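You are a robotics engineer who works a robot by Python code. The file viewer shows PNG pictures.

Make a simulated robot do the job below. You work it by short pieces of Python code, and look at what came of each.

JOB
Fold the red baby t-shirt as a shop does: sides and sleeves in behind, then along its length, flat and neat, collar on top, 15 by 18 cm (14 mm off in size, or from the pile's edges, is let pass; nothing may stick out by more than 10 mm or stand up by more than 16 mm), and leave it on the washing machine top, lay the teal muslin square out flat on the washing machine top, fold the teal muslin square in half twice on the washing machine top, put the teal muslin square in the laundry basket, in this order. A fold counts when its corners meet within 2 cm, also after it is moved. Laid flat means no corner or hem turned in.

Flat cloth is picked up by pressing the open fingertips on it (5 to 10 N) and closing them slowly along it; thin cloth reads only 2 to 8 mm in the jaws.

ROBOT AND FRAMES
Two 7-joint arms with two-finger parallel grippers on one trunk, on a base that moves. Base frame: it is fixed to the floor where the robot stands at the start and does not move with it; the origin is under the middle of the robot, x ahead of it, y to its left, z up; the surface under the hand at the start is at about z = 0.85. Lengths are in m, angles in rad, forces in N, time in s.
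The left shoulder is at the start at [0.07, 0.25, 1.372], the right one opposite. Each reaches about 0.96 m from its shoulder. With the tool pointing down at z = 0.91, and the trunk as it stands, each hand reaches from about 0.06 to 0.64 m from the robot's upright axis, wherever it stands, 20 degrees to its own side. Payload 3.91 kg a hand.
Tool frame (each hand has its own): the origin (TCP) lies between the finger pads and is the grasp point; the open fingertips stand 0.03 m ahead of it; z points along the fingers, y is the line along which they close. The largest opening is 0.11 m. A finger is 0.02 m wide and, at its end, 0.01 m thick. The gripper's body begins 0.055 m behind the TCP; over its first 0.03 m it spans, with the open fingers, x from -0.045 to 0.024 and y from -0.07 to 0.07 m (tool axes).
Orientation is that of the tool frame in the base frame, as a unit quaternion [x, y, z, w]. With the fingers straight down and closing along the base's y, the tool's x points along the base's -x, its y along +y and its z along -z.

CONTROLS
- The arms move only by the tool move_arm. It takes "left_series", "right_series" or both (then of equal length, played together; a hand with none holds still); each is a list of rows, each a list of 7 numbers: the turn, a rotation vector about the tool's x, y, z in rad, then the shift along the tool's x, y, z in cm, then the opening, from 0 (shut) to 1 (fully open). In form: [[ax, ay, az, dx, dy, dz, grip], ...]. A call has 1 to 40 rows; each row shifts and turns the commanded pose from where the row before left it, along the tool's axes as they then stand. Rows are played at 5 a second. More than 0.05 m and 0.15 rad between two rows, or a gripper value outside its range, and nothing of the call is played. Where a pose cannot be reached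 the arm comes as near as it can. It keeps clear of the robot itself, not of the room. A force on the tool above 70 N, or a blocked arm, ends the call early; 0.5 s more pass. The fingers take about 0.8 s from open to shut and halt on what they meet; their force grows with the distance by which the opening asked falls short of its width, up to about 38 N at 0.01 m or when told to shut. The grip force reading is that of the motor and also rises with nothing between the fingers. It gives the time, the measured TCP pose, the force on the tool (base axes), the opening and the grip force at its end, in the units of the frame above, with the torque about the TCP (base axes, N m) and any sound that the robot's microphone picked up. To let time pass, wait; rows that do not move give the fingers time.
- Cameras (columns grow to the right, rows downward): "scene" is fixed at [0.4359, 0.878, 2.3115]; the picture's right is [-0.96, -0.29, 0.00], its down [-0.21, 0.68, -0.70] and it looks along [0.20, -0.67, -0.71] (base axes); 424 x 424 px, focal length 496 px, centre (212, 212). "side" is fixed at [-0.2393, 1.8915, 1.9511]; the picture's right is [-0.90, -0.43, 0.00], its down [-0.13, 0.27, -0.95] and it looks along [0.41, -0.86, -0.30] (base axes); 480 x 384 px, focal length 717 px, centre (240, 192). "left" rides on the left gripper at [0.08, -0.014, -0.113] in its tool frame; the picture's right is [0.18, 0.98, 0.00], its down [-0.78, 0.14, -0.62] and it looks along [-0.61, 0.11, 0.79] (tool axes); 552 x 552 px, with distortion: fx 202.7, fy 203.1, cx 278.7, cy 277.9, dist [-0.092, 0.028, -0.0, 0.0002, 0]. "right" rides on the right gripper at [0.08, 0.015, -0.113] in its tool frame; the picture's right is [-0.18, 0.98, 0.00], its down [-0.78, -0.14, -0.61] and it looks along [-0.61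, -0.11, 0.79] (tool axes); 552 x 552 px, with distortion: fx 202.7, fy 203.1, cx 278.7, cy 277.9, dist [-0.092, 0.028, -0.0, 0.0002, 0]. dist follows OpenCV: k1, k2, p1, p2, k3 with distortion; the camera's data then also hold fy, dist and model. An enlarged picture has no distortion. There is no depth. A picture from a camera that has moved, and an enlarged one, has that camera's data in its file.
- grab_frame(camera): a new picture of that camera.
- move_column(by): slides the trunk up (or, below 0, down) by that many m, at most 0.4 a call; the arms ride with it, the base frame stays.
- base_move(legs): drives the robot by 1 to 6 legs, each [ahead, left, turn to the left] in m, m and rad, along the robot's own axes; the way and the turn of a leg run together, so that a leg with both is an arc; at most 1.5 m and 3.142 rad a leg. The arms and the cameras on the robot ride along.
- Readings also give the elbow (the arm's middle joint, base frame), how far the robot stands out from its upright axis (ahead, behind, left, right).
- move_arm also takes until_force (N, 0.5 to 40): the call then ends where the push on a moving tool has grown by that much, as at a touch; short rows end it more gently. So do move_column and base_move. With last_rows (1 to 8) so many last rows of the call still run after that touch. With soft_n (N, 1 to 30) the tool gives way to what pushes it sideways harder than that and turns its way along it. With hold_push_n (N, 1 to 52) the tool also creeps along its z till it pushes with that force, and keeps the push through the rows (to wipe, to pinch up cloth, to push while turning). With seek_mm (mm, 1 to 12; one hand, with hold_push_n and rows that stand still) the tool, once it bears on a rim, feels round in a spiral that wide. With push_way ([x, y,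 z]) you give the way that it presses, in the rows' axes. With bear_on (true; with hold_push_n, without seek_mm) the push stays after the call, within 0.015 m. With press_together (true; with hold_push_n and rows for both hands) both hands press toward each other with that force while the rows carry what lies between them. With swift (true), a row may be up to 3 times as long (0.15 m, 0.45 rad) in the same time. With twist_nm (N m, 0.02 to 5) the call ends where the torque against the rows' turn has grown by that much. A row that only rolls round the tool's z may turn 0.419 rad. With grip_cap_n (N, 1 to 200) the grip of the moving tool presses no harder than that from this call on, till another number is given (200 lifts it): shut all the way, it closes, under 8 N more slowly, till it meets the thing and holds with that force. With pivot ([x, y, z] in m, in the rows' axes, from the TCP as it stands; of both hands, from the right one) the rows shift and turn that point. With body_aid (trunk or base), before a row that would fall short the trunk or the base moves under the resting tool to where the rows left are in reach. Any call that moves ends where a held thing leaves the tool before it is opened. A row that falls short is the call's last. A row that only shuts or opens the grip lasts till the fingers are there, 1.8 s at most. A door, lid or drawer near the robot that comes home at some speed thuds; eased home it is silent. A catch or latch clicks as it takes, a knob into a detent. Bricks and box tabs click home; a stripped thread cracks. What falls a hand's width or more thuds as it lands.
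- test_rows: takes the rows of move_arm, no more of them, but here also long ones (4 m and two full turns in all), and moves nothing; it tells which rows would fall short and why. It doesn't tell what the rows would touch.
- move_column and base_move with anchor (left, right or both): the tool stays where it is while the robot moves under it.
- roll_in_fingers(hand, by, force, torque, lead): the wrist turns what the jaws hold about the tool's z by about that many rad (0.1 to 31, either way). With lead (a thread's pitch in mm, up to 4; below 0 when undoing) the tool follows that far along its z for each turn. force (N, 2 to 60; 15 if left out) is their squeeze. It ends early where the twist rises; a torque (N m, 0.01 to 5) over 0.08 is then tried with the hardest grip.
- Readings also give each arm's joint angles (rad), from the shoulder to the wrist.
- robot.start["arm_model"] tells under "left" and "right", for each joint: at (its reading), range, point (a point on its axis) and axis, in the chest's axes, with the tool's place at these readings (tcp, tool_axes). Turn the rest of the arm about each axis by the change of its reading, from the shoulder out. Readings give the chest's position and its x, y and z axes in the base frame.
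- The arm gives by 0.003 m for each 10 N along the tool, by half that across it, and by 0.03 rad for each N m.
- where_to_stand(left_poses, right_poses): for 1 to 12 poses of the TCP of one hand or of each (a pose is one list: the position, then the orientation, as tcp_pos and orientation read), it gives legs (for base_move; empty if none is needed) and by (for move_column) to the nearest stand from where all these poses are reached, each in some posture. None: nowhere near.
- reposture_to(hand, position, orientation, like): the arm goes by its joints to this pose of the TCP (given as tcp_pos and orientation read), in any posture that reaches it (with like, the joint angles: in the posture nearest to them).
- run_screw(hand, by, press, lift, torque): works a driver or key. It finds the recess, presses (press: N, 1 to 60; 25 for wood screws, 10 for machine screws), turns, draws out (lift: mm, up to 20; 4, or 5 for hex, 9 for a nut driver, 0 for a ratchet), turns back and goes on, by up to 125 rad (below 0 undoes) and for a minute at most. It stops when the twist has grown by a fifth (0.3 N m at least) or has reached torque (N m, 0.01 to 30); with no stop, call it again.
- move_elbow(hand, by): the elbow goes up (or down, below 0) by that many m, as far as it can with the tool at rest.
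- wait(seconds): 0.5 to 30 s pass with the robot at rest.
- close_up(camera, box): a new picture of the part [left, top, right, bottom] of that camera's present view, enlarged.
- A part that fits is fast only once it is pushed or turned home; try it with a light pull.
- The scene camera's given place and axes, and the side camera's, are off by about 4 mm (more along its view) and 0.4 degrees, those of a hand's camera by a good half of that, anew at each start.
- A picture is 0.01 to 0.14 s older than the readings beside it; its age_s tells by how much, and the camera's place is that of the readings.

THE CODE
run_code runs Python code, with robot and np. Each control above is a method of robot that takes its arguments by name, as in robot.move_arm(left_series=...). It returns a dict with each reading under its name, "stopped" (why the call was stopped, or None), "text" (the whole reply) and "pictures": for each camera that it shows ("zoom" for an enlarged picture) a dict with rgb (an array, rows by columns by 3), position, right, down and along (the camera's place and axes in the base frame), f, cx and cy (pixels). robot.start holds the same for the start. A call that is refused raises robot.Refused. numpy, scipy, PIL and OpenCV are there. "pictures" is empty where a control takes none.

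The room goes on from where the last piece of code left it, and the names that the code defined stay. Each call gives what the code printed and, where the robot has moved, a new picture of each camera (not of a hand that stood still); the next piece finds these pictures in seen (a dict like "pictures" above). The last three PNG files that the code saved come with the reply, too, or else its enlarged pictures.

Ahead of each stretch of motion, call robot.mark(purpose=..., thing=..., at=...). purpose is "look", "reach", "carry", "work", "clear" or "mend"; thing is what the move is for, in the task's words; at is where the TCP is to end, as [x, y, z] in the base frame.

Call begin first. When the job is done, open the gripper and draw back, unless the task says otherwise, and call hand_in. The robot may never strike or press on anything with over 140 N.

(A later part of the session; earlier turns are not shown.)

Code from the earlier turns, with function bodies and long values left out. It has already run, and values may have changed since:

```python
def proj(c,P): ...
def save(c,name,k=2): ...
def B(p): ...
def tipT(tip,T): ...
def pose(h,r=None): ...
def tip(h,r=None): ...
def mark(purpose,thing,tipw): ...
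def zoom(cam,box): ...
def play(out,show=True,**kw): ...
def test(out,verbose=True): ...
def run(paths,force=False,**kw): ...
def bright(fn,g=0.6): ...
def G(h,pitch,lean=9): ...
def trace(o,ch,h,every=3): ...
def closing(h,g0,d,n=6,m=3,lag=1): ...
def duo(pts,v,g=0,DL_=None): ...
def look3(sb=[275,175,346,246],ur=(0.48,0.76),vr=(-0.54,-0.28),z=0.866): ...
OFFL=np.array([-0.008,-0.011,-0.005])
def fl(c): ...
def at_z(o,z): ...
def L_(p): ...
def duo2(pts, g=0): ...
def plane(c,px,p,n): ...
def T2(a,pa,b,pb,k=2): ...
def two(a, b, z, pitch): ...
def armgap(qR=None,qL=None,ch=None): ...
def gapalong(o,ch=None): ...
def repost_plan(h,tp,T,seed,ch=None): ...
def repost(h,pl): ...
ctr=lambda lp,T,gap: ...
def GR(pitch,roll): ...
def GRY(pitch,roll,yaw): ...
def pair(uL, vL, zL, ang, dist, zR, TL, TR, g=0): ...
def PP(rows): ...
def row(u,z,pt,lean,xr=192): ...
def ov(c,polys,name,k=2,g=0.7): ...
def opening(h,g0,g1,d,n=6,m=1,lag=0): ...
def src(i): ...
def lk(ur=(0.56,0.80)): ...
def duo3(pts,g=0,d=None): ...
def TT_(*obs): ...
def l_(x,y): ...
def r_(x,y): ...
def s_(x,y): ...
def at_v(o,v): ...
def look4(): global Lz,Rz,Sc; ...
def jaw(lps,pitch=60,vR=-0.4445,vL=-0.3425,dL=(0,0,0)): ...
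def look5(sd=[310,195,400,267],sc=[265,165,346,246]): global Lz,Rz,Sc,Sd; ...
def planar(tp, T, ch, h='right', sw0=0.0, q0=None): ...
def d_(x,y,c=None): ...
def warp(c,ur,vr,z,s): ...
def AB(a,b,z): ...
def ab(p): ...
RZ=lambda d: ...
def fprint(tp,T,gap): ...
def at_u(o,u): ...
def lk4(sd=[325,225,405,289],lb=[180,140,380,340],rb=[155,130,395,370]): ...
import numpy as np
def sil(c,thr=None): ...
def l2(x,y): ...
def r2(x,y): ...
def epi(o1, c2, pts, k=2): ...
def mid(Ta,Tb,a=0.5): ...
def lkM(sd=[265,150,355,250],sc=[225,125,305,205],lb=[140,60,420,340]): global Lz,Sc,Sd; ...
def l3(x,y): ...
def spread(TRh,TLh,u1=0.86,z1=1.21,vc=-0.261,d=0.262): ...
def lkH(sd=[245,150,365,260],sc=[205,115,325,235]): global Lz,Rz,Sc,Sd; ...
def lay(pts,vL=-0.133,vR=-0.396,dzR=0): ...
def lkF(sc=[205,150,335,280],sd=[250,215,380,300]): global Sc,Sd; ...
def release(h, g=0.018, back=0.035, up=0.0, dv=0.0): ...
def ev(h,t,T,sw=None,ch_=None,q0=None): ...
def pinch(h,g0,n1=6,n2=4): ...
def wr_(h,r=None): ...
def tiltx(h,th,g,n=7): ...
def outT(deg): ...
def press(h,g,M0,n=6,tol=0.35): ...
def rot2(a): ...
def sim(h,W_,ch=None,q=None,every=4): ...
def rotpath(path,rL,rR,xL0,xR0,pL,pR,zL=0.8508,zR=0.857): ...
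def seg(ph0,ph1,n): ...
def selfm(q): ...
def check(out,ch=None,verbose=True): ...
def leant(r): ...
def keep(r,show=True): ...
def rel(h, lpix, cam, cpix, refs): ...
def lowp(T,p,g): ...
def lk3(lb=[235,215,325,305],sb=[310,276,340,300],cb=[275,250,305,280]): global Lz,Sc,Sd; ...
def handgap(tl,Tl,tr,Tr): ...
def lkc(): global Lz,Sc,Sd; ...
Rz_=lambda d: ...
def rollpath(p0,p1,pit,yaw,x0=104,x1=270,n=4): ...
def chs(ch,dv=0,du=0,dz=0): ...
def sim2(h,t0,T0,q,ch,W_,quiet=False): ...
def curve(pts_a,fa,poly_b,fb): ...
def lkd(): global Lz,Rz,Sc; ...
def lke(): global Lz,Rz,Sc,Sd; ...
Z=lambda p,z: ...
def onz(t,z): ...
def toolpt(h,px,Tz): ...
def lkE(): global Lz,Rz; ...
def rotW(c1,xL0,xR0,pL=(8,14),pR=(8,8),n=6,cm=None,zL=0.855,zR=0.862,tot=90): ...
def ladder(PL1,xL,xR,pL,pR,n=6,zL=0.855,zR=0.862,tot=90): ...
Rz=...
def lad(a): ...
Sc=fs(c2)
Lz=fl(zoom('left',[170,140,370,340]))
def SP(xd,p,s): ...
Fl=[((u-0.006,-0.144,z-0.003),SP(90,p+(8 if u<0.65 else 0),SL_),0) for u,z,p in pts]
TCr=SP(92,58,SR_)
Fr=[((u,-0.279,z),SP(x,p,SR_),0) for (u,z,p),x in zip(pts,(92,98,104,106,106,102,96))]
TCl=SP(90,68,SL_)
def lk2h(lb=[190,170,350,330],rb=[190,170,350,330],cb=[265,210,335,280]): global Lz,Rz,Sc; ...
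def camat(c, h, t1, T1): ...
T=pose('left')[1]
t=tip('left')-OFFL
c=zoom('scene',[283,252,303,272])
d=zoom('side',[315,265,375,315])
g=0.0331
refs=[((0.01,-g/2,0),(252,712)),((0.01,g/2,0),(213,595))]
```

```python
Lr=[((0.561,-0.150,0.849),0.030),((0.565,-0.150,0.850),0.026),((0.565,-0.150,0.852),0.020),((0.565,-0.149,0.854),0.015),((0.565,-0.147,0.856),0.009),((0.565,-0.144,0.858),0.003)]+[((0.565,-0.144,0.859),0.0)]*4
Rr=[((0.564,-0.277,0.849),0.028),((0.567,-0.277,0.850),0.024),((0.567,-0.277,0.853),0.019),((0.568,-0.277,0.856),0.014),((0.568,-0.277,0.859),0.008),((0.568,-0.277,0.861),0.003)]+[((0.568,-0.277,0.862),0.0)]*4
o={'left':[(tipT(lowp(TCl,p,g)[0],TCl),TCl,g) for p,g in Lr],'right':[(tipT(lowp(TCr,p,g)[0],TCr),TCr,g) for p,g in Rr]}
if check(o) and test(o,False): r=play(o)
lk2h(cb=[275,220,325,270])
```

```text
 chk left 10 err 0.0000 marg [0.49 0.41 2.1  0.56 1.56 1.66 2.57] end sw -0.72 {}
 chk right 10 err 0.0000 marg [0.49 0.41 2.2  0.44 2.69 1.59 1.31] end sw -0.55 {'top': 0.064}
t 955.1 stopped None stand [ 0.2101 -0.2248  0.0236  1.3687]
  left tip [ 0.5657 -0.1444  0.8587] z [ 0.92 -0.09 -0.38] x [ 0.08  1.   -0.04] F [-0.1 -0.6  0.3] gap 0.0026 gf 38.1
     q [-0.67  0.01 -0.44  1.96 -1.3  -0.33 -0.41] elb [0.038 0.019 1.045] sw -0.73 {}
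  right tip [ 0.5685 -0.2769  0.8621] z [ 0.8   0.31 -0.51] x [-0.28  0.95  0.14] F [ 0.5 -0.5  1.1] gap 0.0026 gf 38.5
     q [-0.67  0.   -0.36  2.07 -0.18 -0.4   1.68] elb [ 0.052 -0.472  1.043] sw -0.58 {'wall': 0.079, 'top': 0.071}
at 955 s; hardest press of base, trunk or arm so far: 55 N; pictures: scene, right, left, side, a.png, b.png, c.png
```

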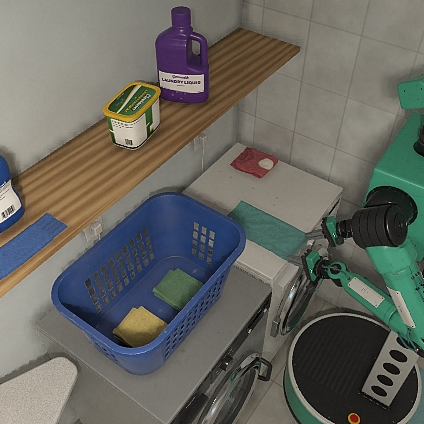

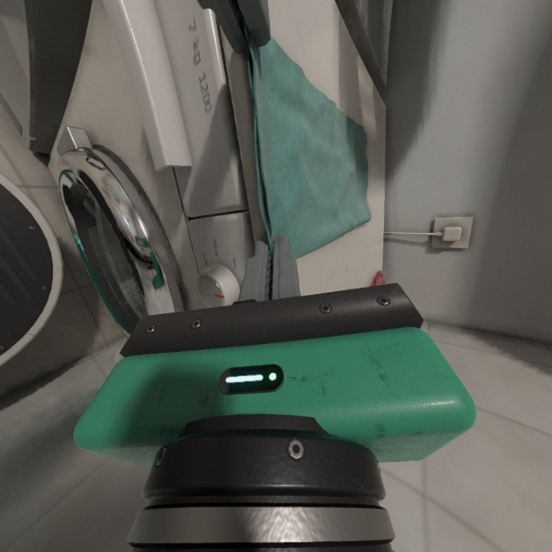

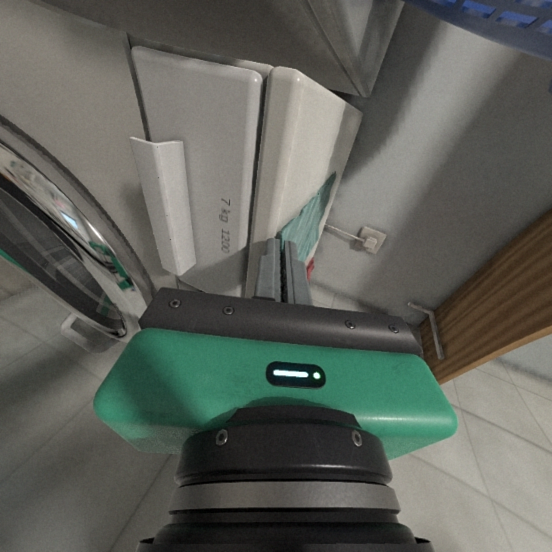

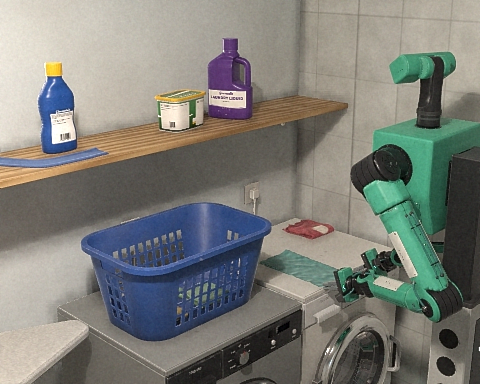

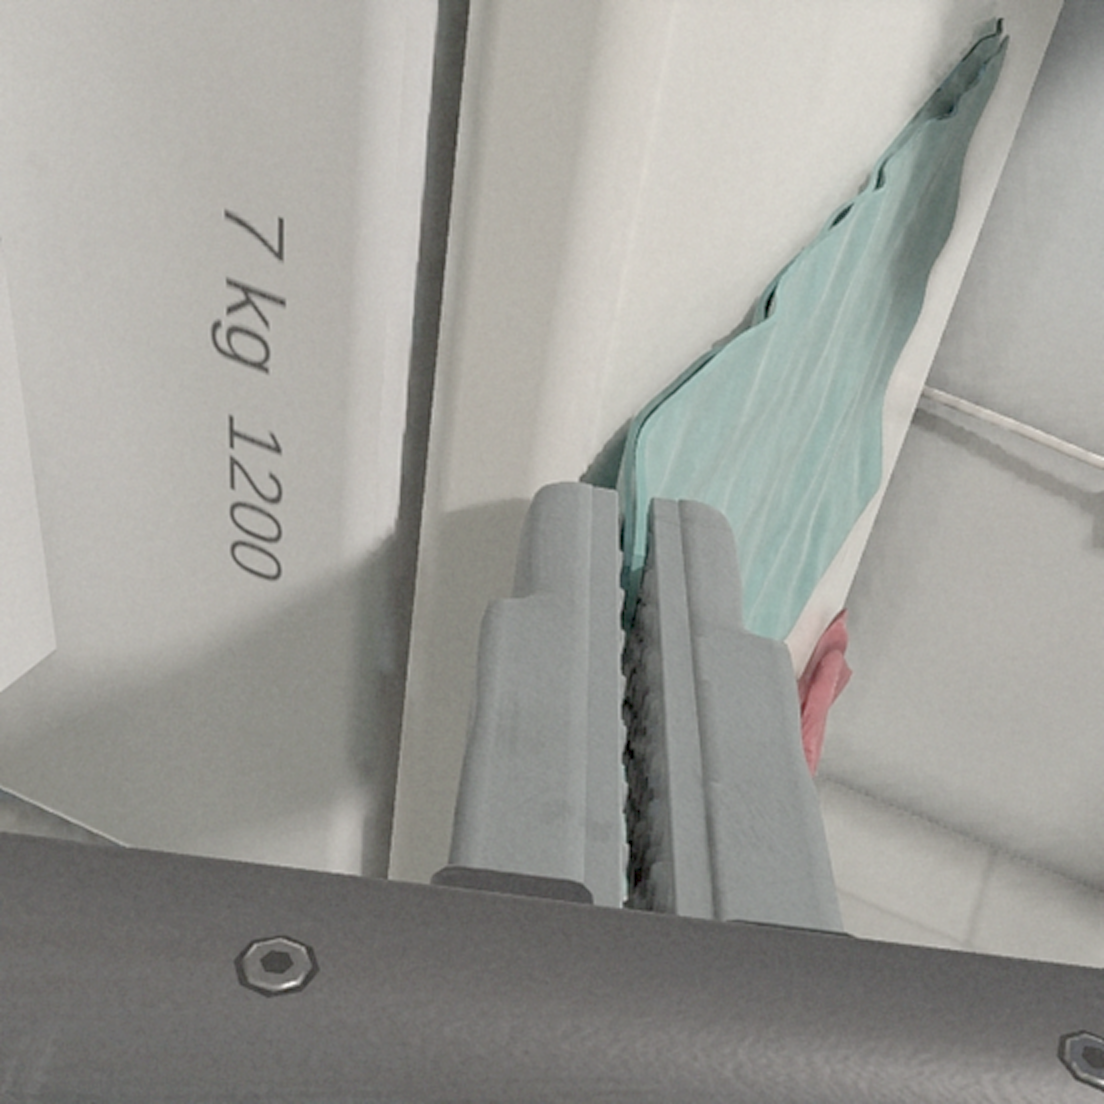

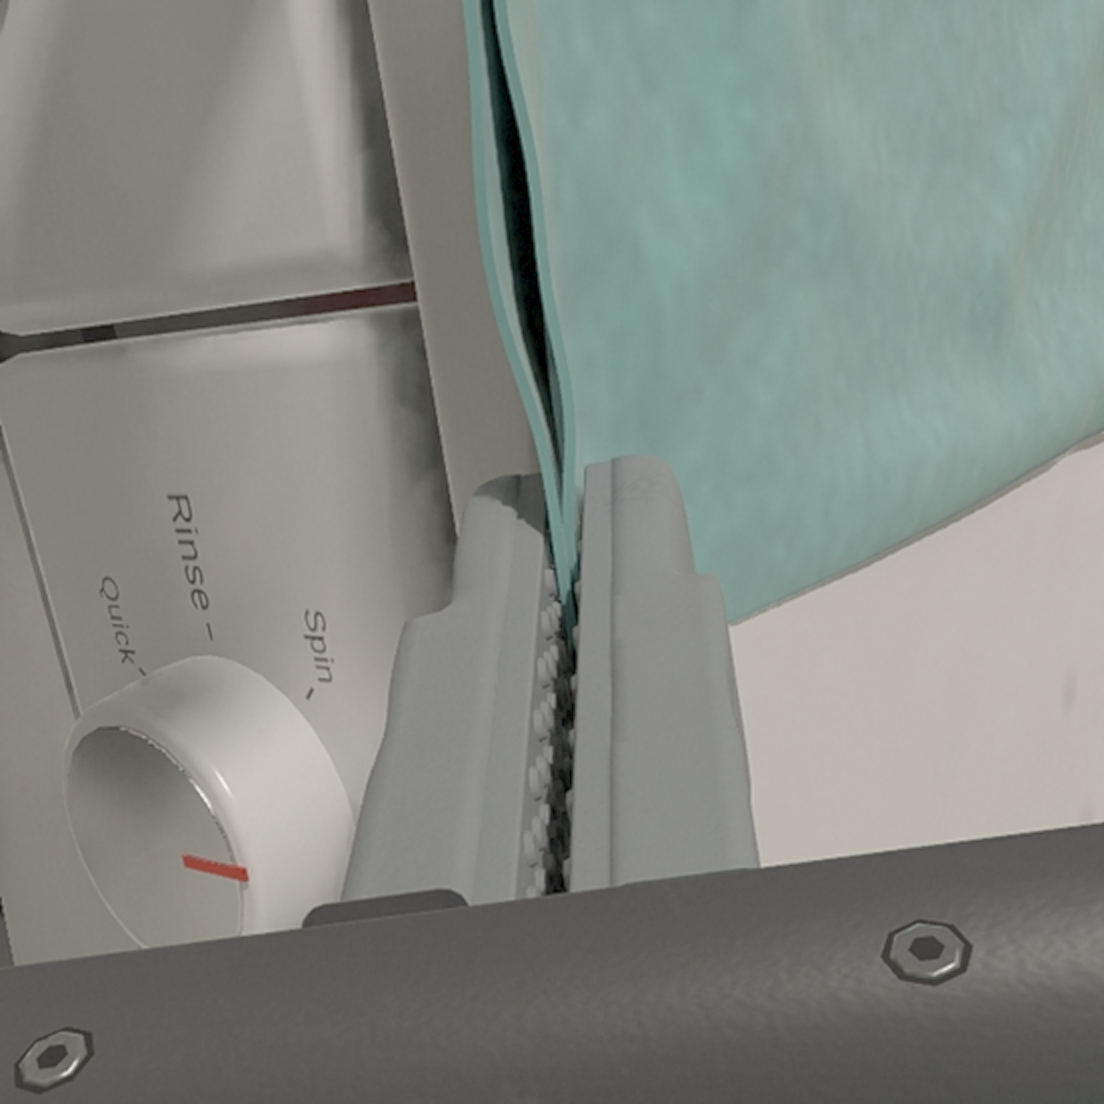

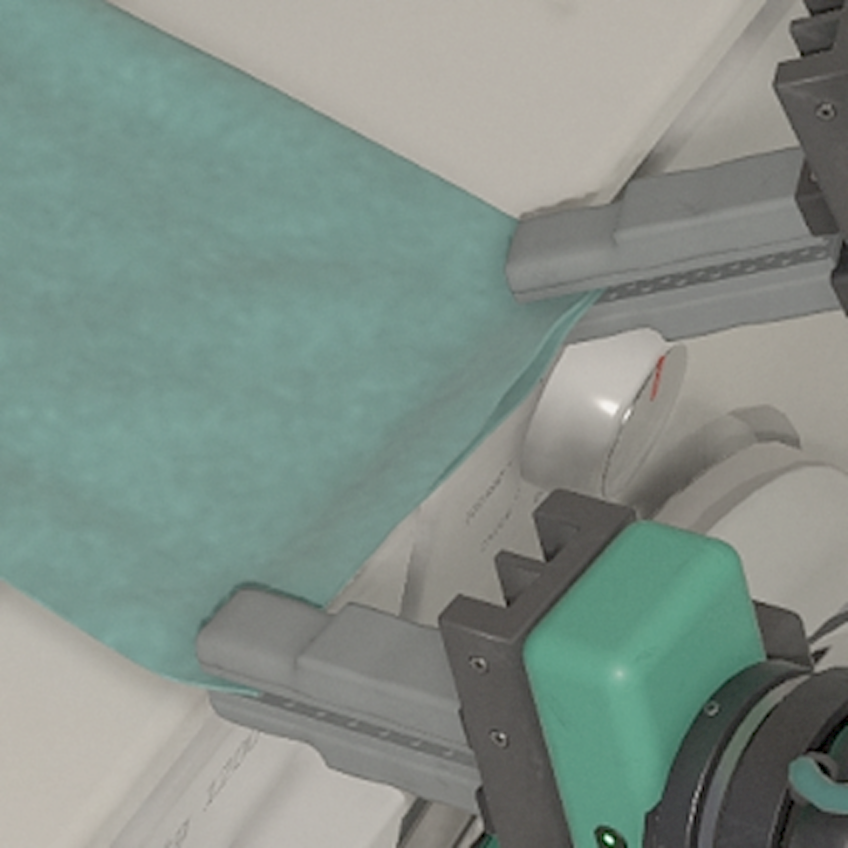

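```python
mark('work','teal muslin square, second fold',(0.835,-0.21,0.905))
Fr2=[(np.array(a[0])+[0,0.002,0],a[1],0) for a in Fr]
Fl2=[(np.array(a[0]),a[1],0) for a in Fl]
Fl2[0]=(np.array((0.571,-0.144,0.868)),Fl2[0][1],0);Fr2[0]=(np.array((0.575,-0.277,0.871)),Fr2[0][1],0)
r=run({'left':Fl2[:6],'right':Fr2[:6]},step=0.02,rstep=0.08)
lk2h(lb=[150,130,390,370],rb=[150,130,390,370],cb=[215,180,295,260])
```

```text
chk left 22 err 0.0000 marg [0.53 0.29 1.94 0.27 1.75 0.2  1.75] end sw 0.05 {'basket': 0.042}
 chk right 22 err 0.0000 marg [0.5  0.25 2.18 0.26 2.64 0.16 1.32] end sw -0.10 {'top': 0.065}
  chest margin left 0.07 (start 0.13)
  chest margin right -0.01 (start 0.12)
t 960.0 stopped None stand [ 0.2101 -0.2248  0.0236  1.3683]
  left tip [ 0.8295 -0.1464  0.9047] z [ 0.05 -0.13 -0.99] x [ 0.01  0.99 -0.13] F [-0.  -5.2 -0.2] gap 0.0026 gf 37.8
     q [ 0.48 -0.11 -0.28  1.41  0.15 -1.81 -1.26] elb [ 0.472 -0.018  1.025] sw 0.03 {'basket': 0.053}
  right tip [ 0.8362 -0.2746  0.9062] z [-0.02  0.31 -0.95] x [-0.22  0.93  0.3 ] F [-0.2  5.6  0.6] gap 0.0026 gf 37.5
     q [ 0.48 -0.17 -0.09  1.38  0.21 -1.83  1.59] elb [ 0.481 -0.398  1.028] sw -0.12 {'wall': 0.08}
at 960 s; hardest press of base, trunk or arm so far: 55 N; pictures: scene, right, left, side, a.png, b.png, c.png
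```

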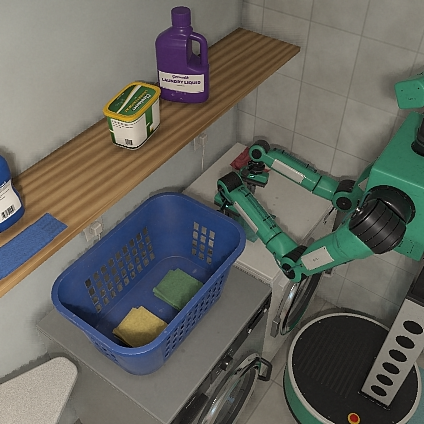

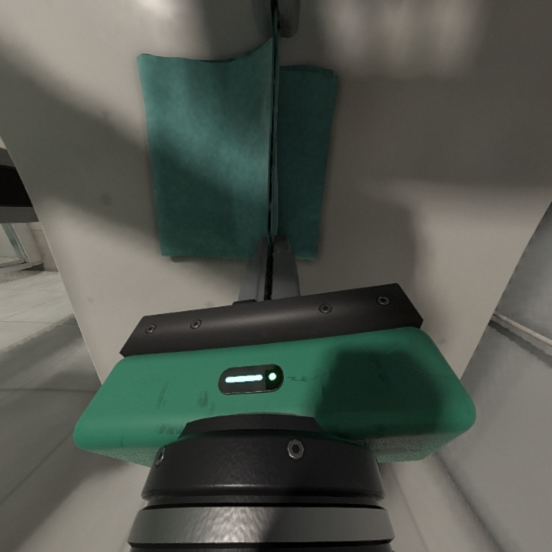

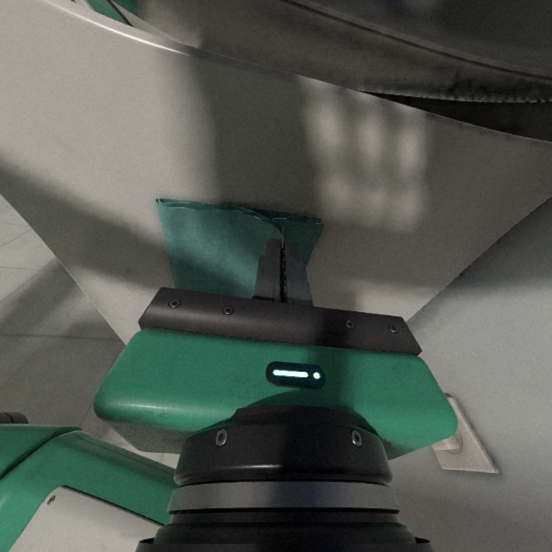

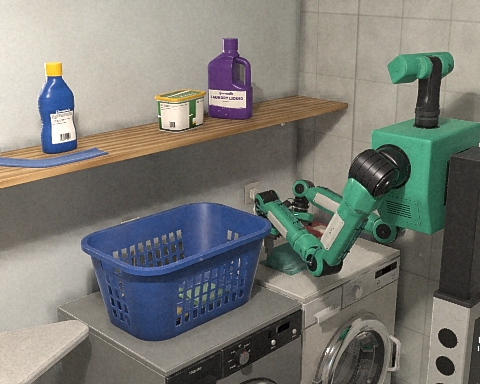

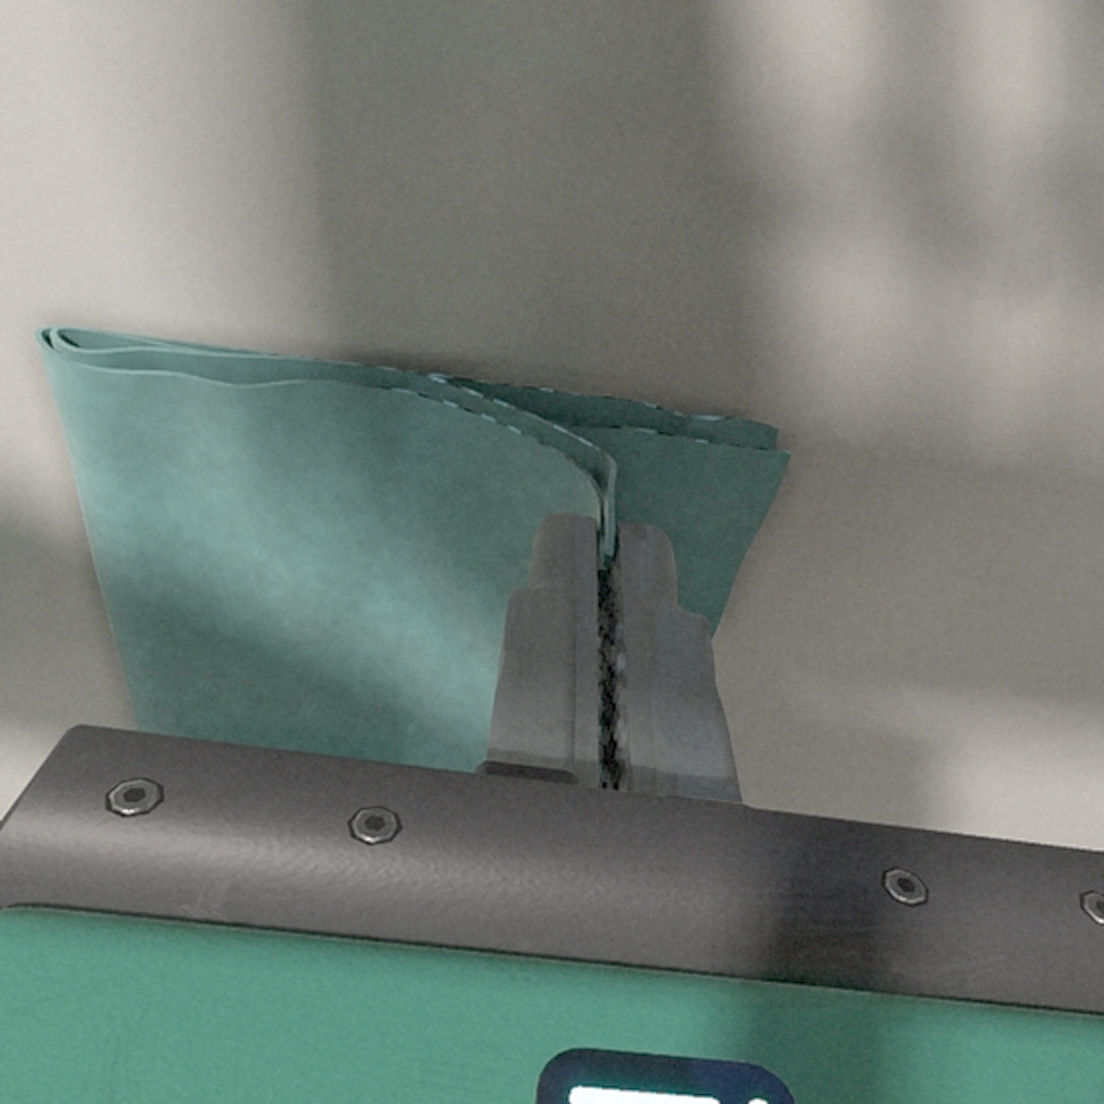

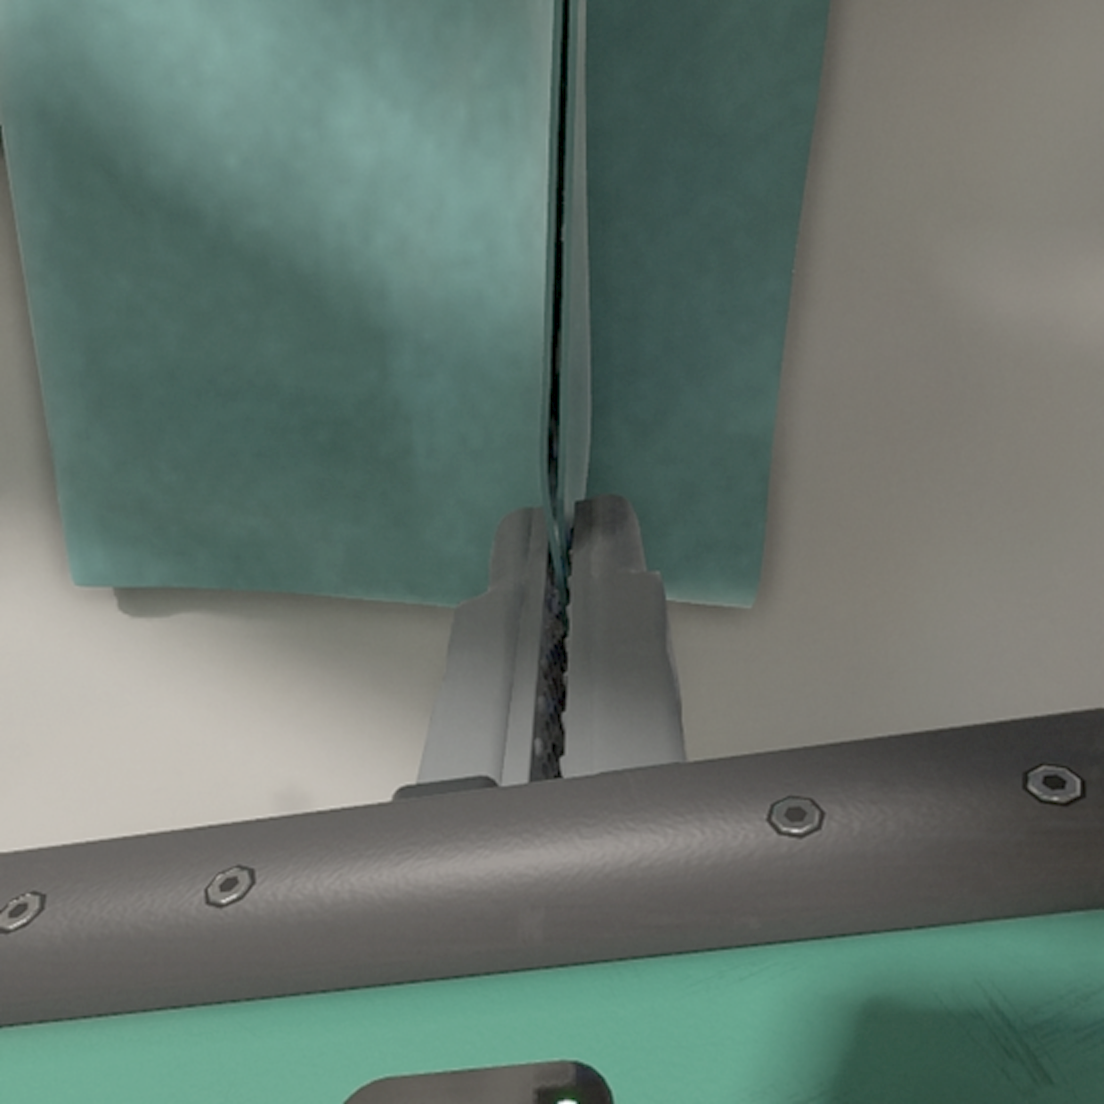

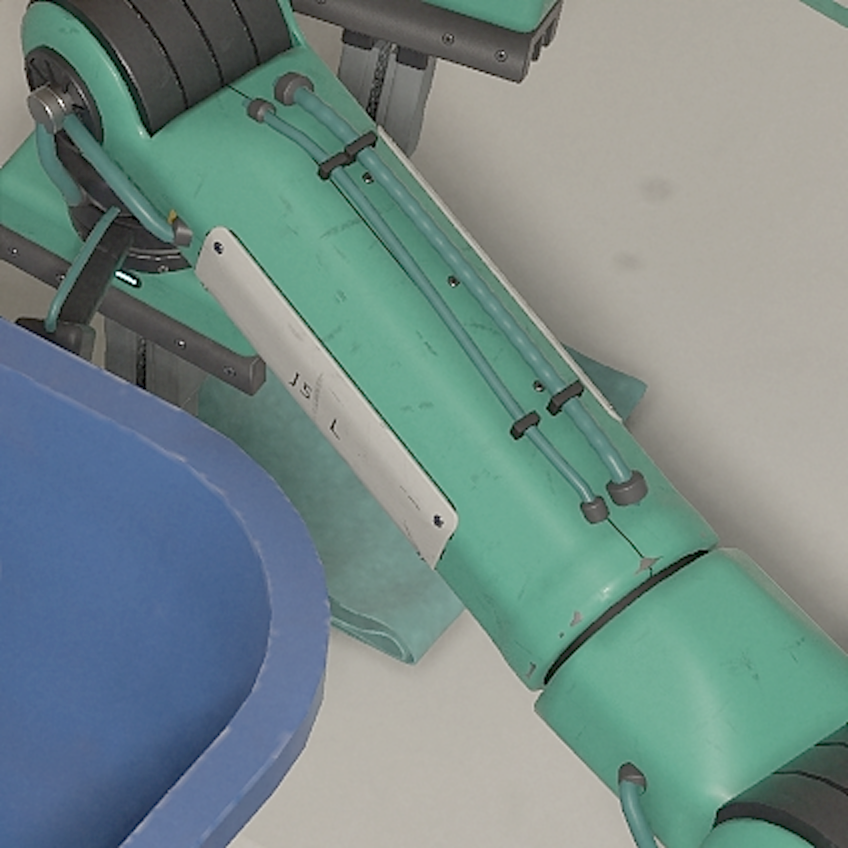

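```python
for nm,p in [('FL bottom',(778,430)),('FL top',(790,453)),('fold L',(38,332)),('fold L in',(55,335))]:
    for z in (0.858,0.862): print(nm,z,(onz(l2(*p),z)+OFFL).round(4))
for nm,p in [('FR',(753,607)),('fold R',(75,585))]:
    for z in (0.858,0.862): print(nm,z,onz(r2(*p),z).round(4))
for h,c in [('left',Lz),('right',Rz)]:
    T=pose(h)[1];t=tip(h)+(-OFFL if h=='left' else 0)
    for l in [(0.01,0,0),(0.01,0,-0.01),(0.01,0,-0.02),(0.005,0,-0.015),(0.0,0,-0.015),(-0.01,0,0)]:
        print(h,l,(np.array(proj(c,B(t+T@np.array(l))))*2).round(0))
La=fl(zoom('left',[255,200,335,280]));save(La,'a.png',2);bright('a.png',0.5)
Ra=zoom('right',[240,20,360,140]);save(Ra,'b.png',2);bright('b.png',0.5)
```

```text
FL bottom 0.858 [ 0.8742 -0.1421  0.853 ]
FL bottom 0.862 [ 0.8727 -0.14    0.857 ]
FL top 0.858 [ 0.879  -0.1475  0.853 ]
FL top 0.862 [ 0.8774 -0.1453  0.857 ]
fold L 0.858 [ 0.7136 -0.1444  0.853 ]
fold L 0.862 [ 0.7157 -0.1423  0.857 ]
fold L in 0.858 [ 0.7169 -0.1446  0.853 ]
fold L in 0.862 [ 0.7189 -0.1424  0.857 ]
FR 0.858 [ 0.8766 -0.2956  0.858 ]
FR 0.862 [ 0.8758 -0.2945  0.862 ]
fold R 0.858 [ 0.7094 -0.2976  0.858 ]
fold R 0.862 [ 0.7118 -0.2965  0.862 ]
left (0.01, 0, 0) [601. 511.]
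left (0.01, 0, -0.01) [602. 537.]
left (0.01, 0, -0.02) [603. 567.]
left (0.005, 0, -0.015) [597. 577.]
left (0.0, 0, -0.015) [592. 602.]
left (-0.01, 0, 0) [582. 603.]
right (0.01, 0, 0) [582. 507.]
right (0.01, 0, -0.01) [582. 534.]
right (0.01, 0, -0.02) [581. 563.]
right (0.005, 0, -0.015) [587. 574.]
right (0.0, 0, -0.015) [592. 598.]
right (-0.01, 0, 0) [601. 600.]
at 960 s; hardest press of base, trunk or arm so far: 55 N; pictures: a.png, b.png
```

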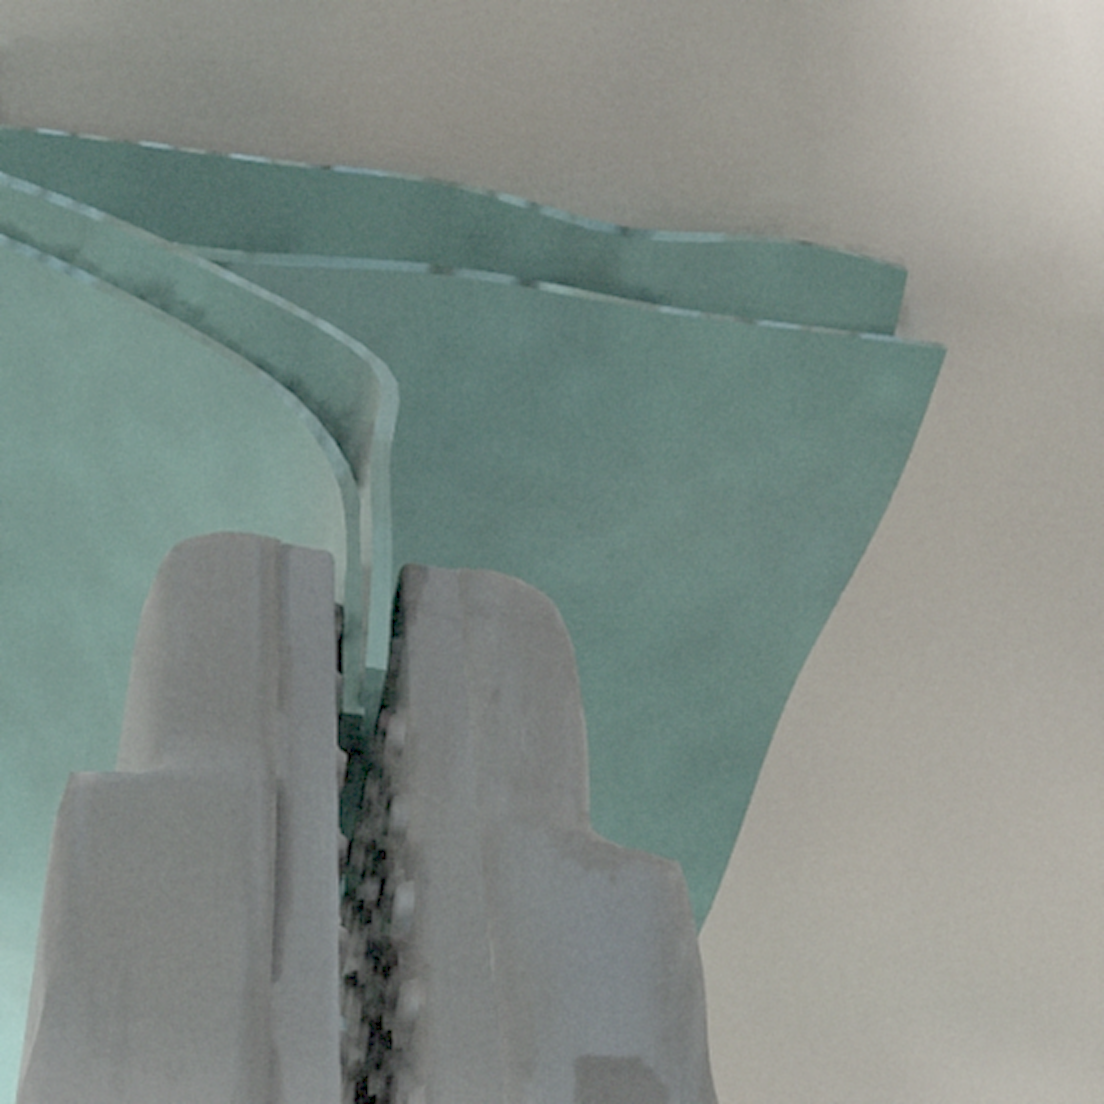

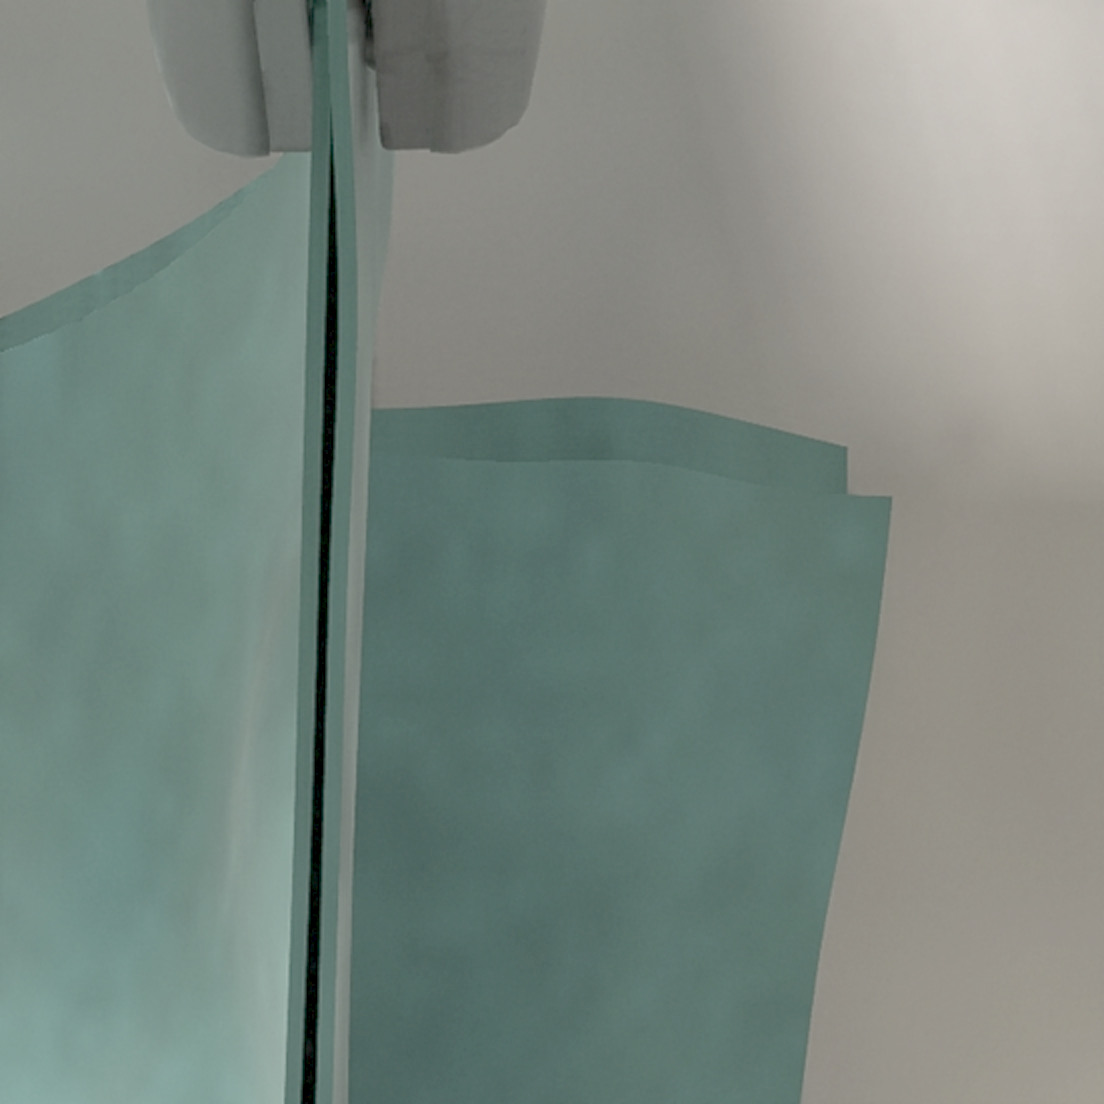

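```python
mark('work','teal muslin square, second fold',(0.860,-0.215,0.868))
TLf=Fl[6][1];TRf=Fr[6][1]
r=run({'left':[((0.849,-0.1525,0.885),mid(Fl[5][1],TLf,0.55),0),((0.860,-0.1535,0.866),TLf,0)],
       'right':[((0.850,-0.279,0.889),mid(Fr[5][1],TRf,0.55),0),((0.859,-0.280,0.873),TRf,0)]},step=0.012,rstep=0.05,hold=1)
Lz=fl(zoom('left',[210,170,350,310]));save(Lz,'a.png',2);bright('a.png',0.5)
Rz=zoom('right',[210,190,350,330]);save(Rz,'b.png',2);bright('b.png',0.5)
Ra=zoom('right',[220,0,360,140]);save(Ra,'c.png',2);bright('c.png',0.5)
```

```text
chk left 8 err 0.0000 marg [1.66 0.24 2.29 0.86 2.66 0.2  1.72] end sw 0.03 {'basket': 0.047}
 chk right 8 err 0.0000 marg [1.65 0.23 2.49 0.94 2.64 0.17 1.32] end sw -0.14 {}
  chest margin right 0.07 (start 0.06)
t 962.1 stopped None stand [ 0.2101 -0.2248  0.0236  1.3683]
  left tip [ 0.8599 -0.1525  0.8665] z [-0.2  -0.13 -0.97] x [-0.03  0.99 -0.12] F [-0.3 -4.4  0.3] gap 0.0026 gf 38.1
     q [ 0.7  -0.16 -0.23  0.92  0.2  -1.8  -1.27] elb [ 0.541 -0.033  1.079] sw 0.03 {'basket': 0.046, 'top': 0.078}
  right tip [ 0.8594 -0.2804  0.8733] z [-0.22  0.31 -0.92] x [-0.03  0.94  0.33] F [-0.3  5.5  0.5] gap 0.0026 gf 38.4
     q [ 0.65 -0.17 -0.    1.    0.22 -1.83  1.68] elb [ 0.537 -0.396  1.068] sw -0.15 {'top': 0.076}
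at 962 s; hardest press of base, trunk or arm so far: 55 N; pictures: scene, right, left, side, a.png, b.png, c.png
```

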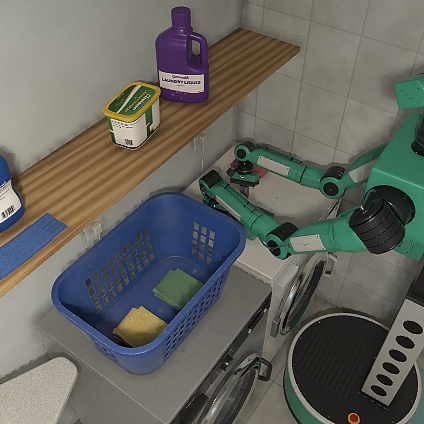

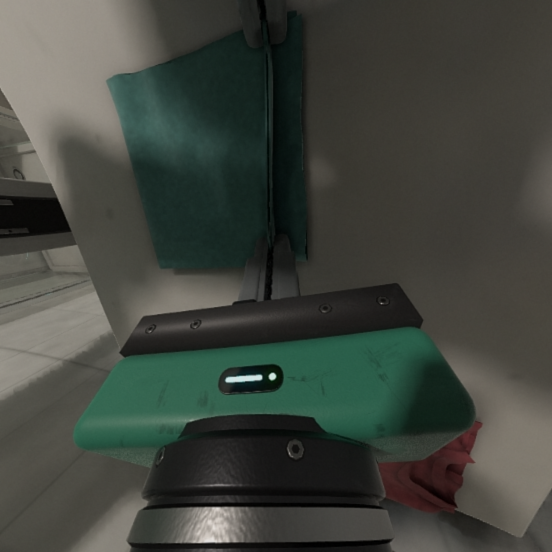

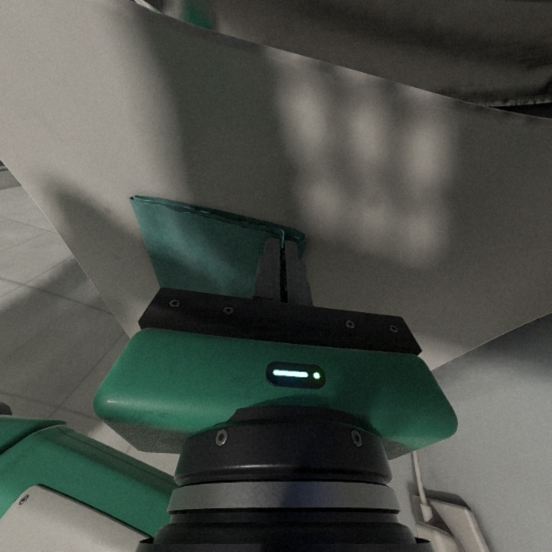

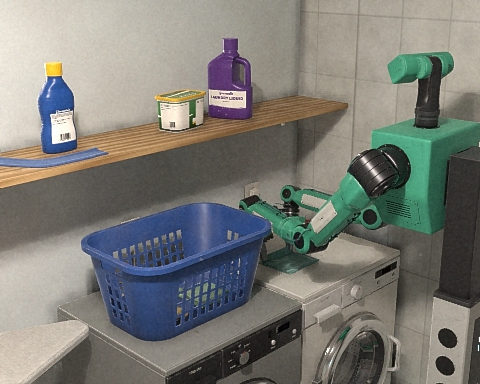

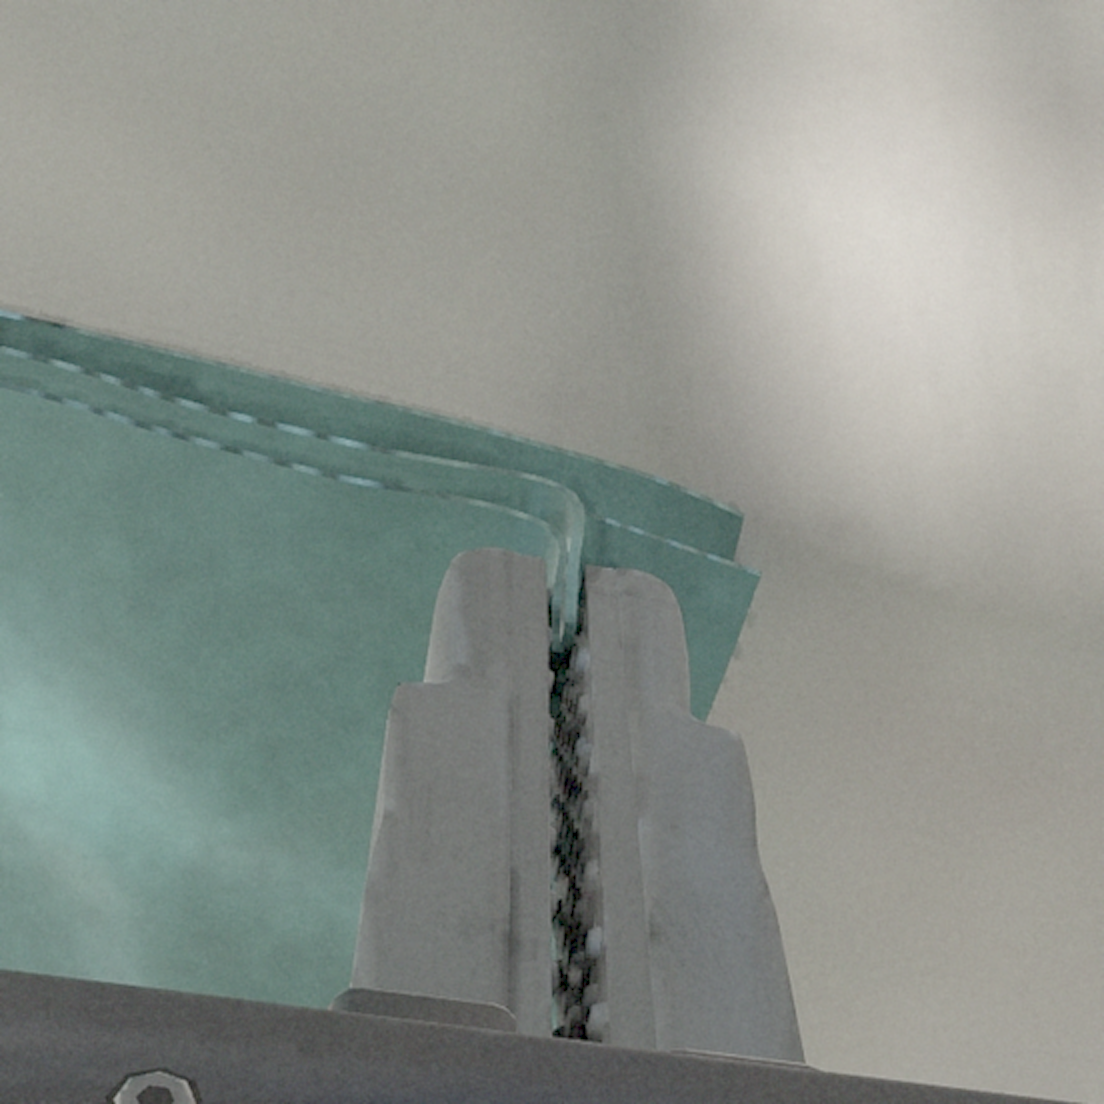

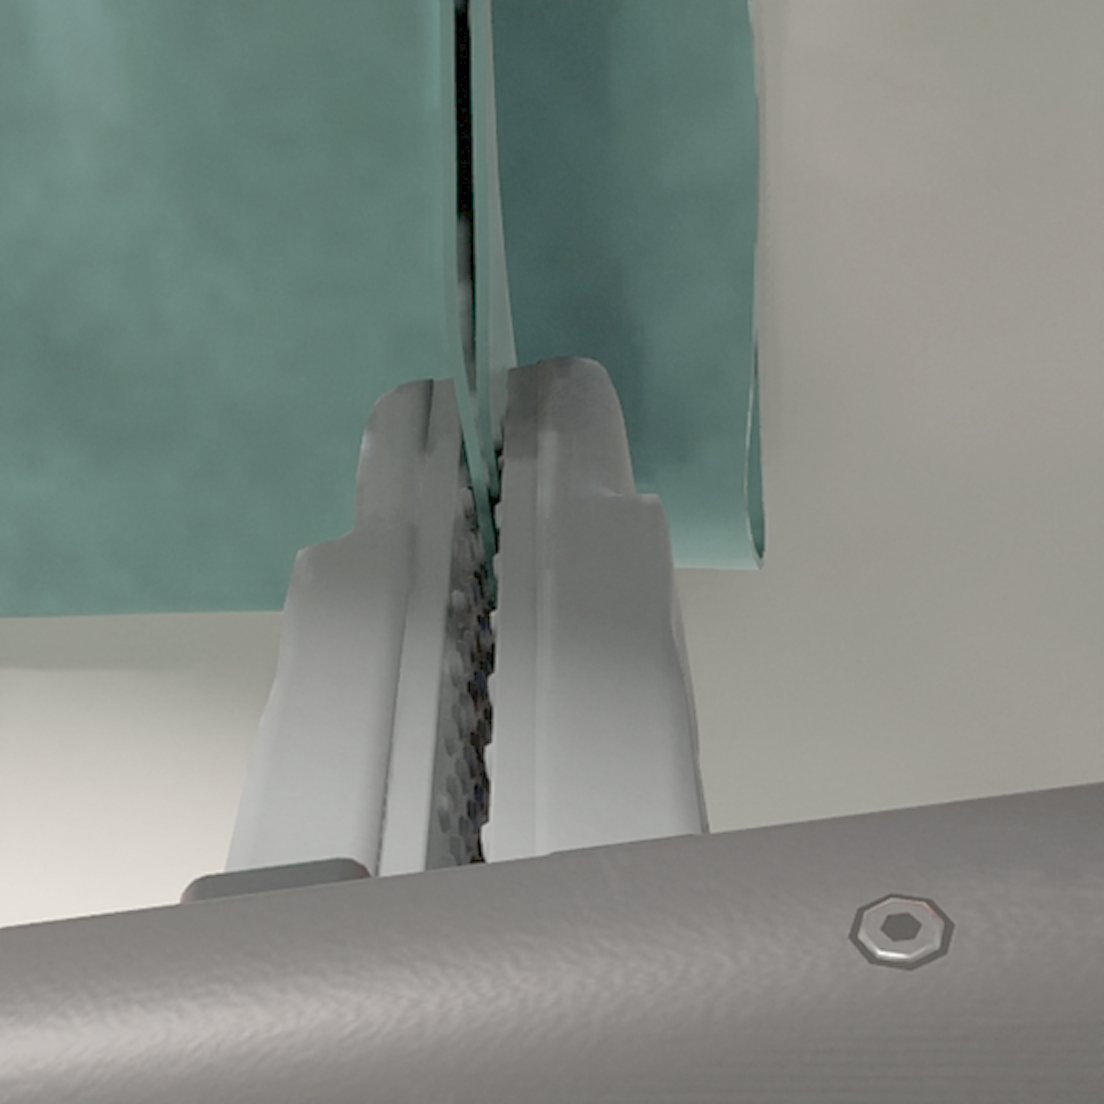

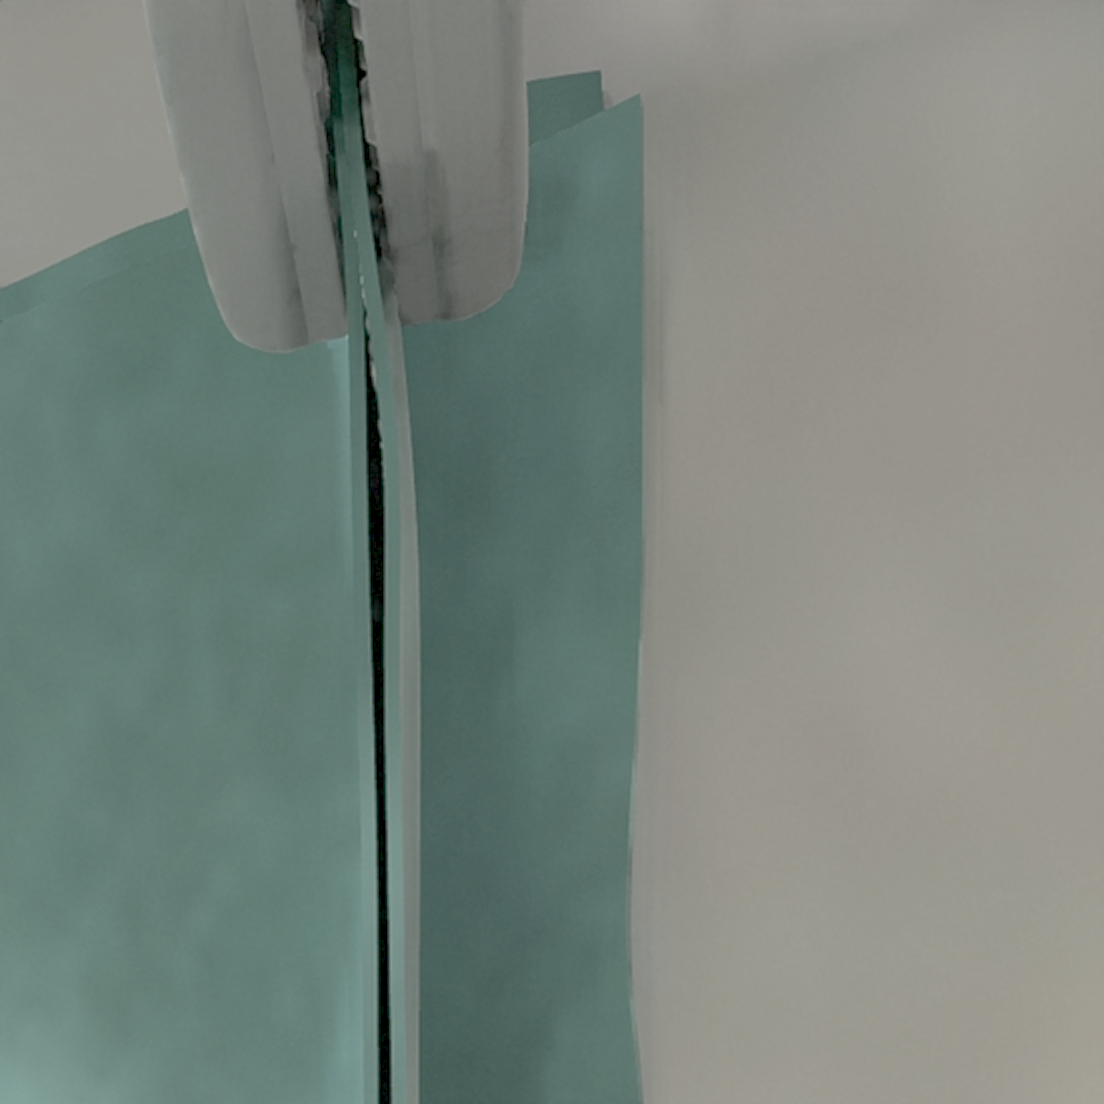

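```python
for nm,p,z in [('FL bottom',(742,515),0.857),('FL top',(760,576),0.859),('outer bend',(520,512),0.864),('inner bend',(545,478),0.862)]:
    print(nm,(onz(l2(*p),z)+OFFL).round(4))
print('slot',(onz(l2(568,560),0.8715-0.001)+OFFL).round(4),tip('left'))
print('FR',onz(r2(763,565),0.860).round(4),'slot',onz(r2(482,372),0.8766).round(4),tip('right'))
```

```text
FL bottom [ 0.8771 -0.1412  0.852 ]
FL top [ 0.8809 -0.1465  0.854 ]
outer bend [ 0.8544 -0.1441  0.859 ]
inner bend [ 0.856  -0.1405  0.857 ]
slot [ 0.8611 -0.1438  0.8655] [ 0.8599 -0.1525  0.8665]
FR [ 0.881  -0.2946  0.86  ] slot [ 0.8552 -0.27    0.8766] [ 0.8594 -0.2804  0.8733]
at 962 s; hardest press of base, trunk or arm so far: 55 N; pictures: none, as the robot has not moved
```

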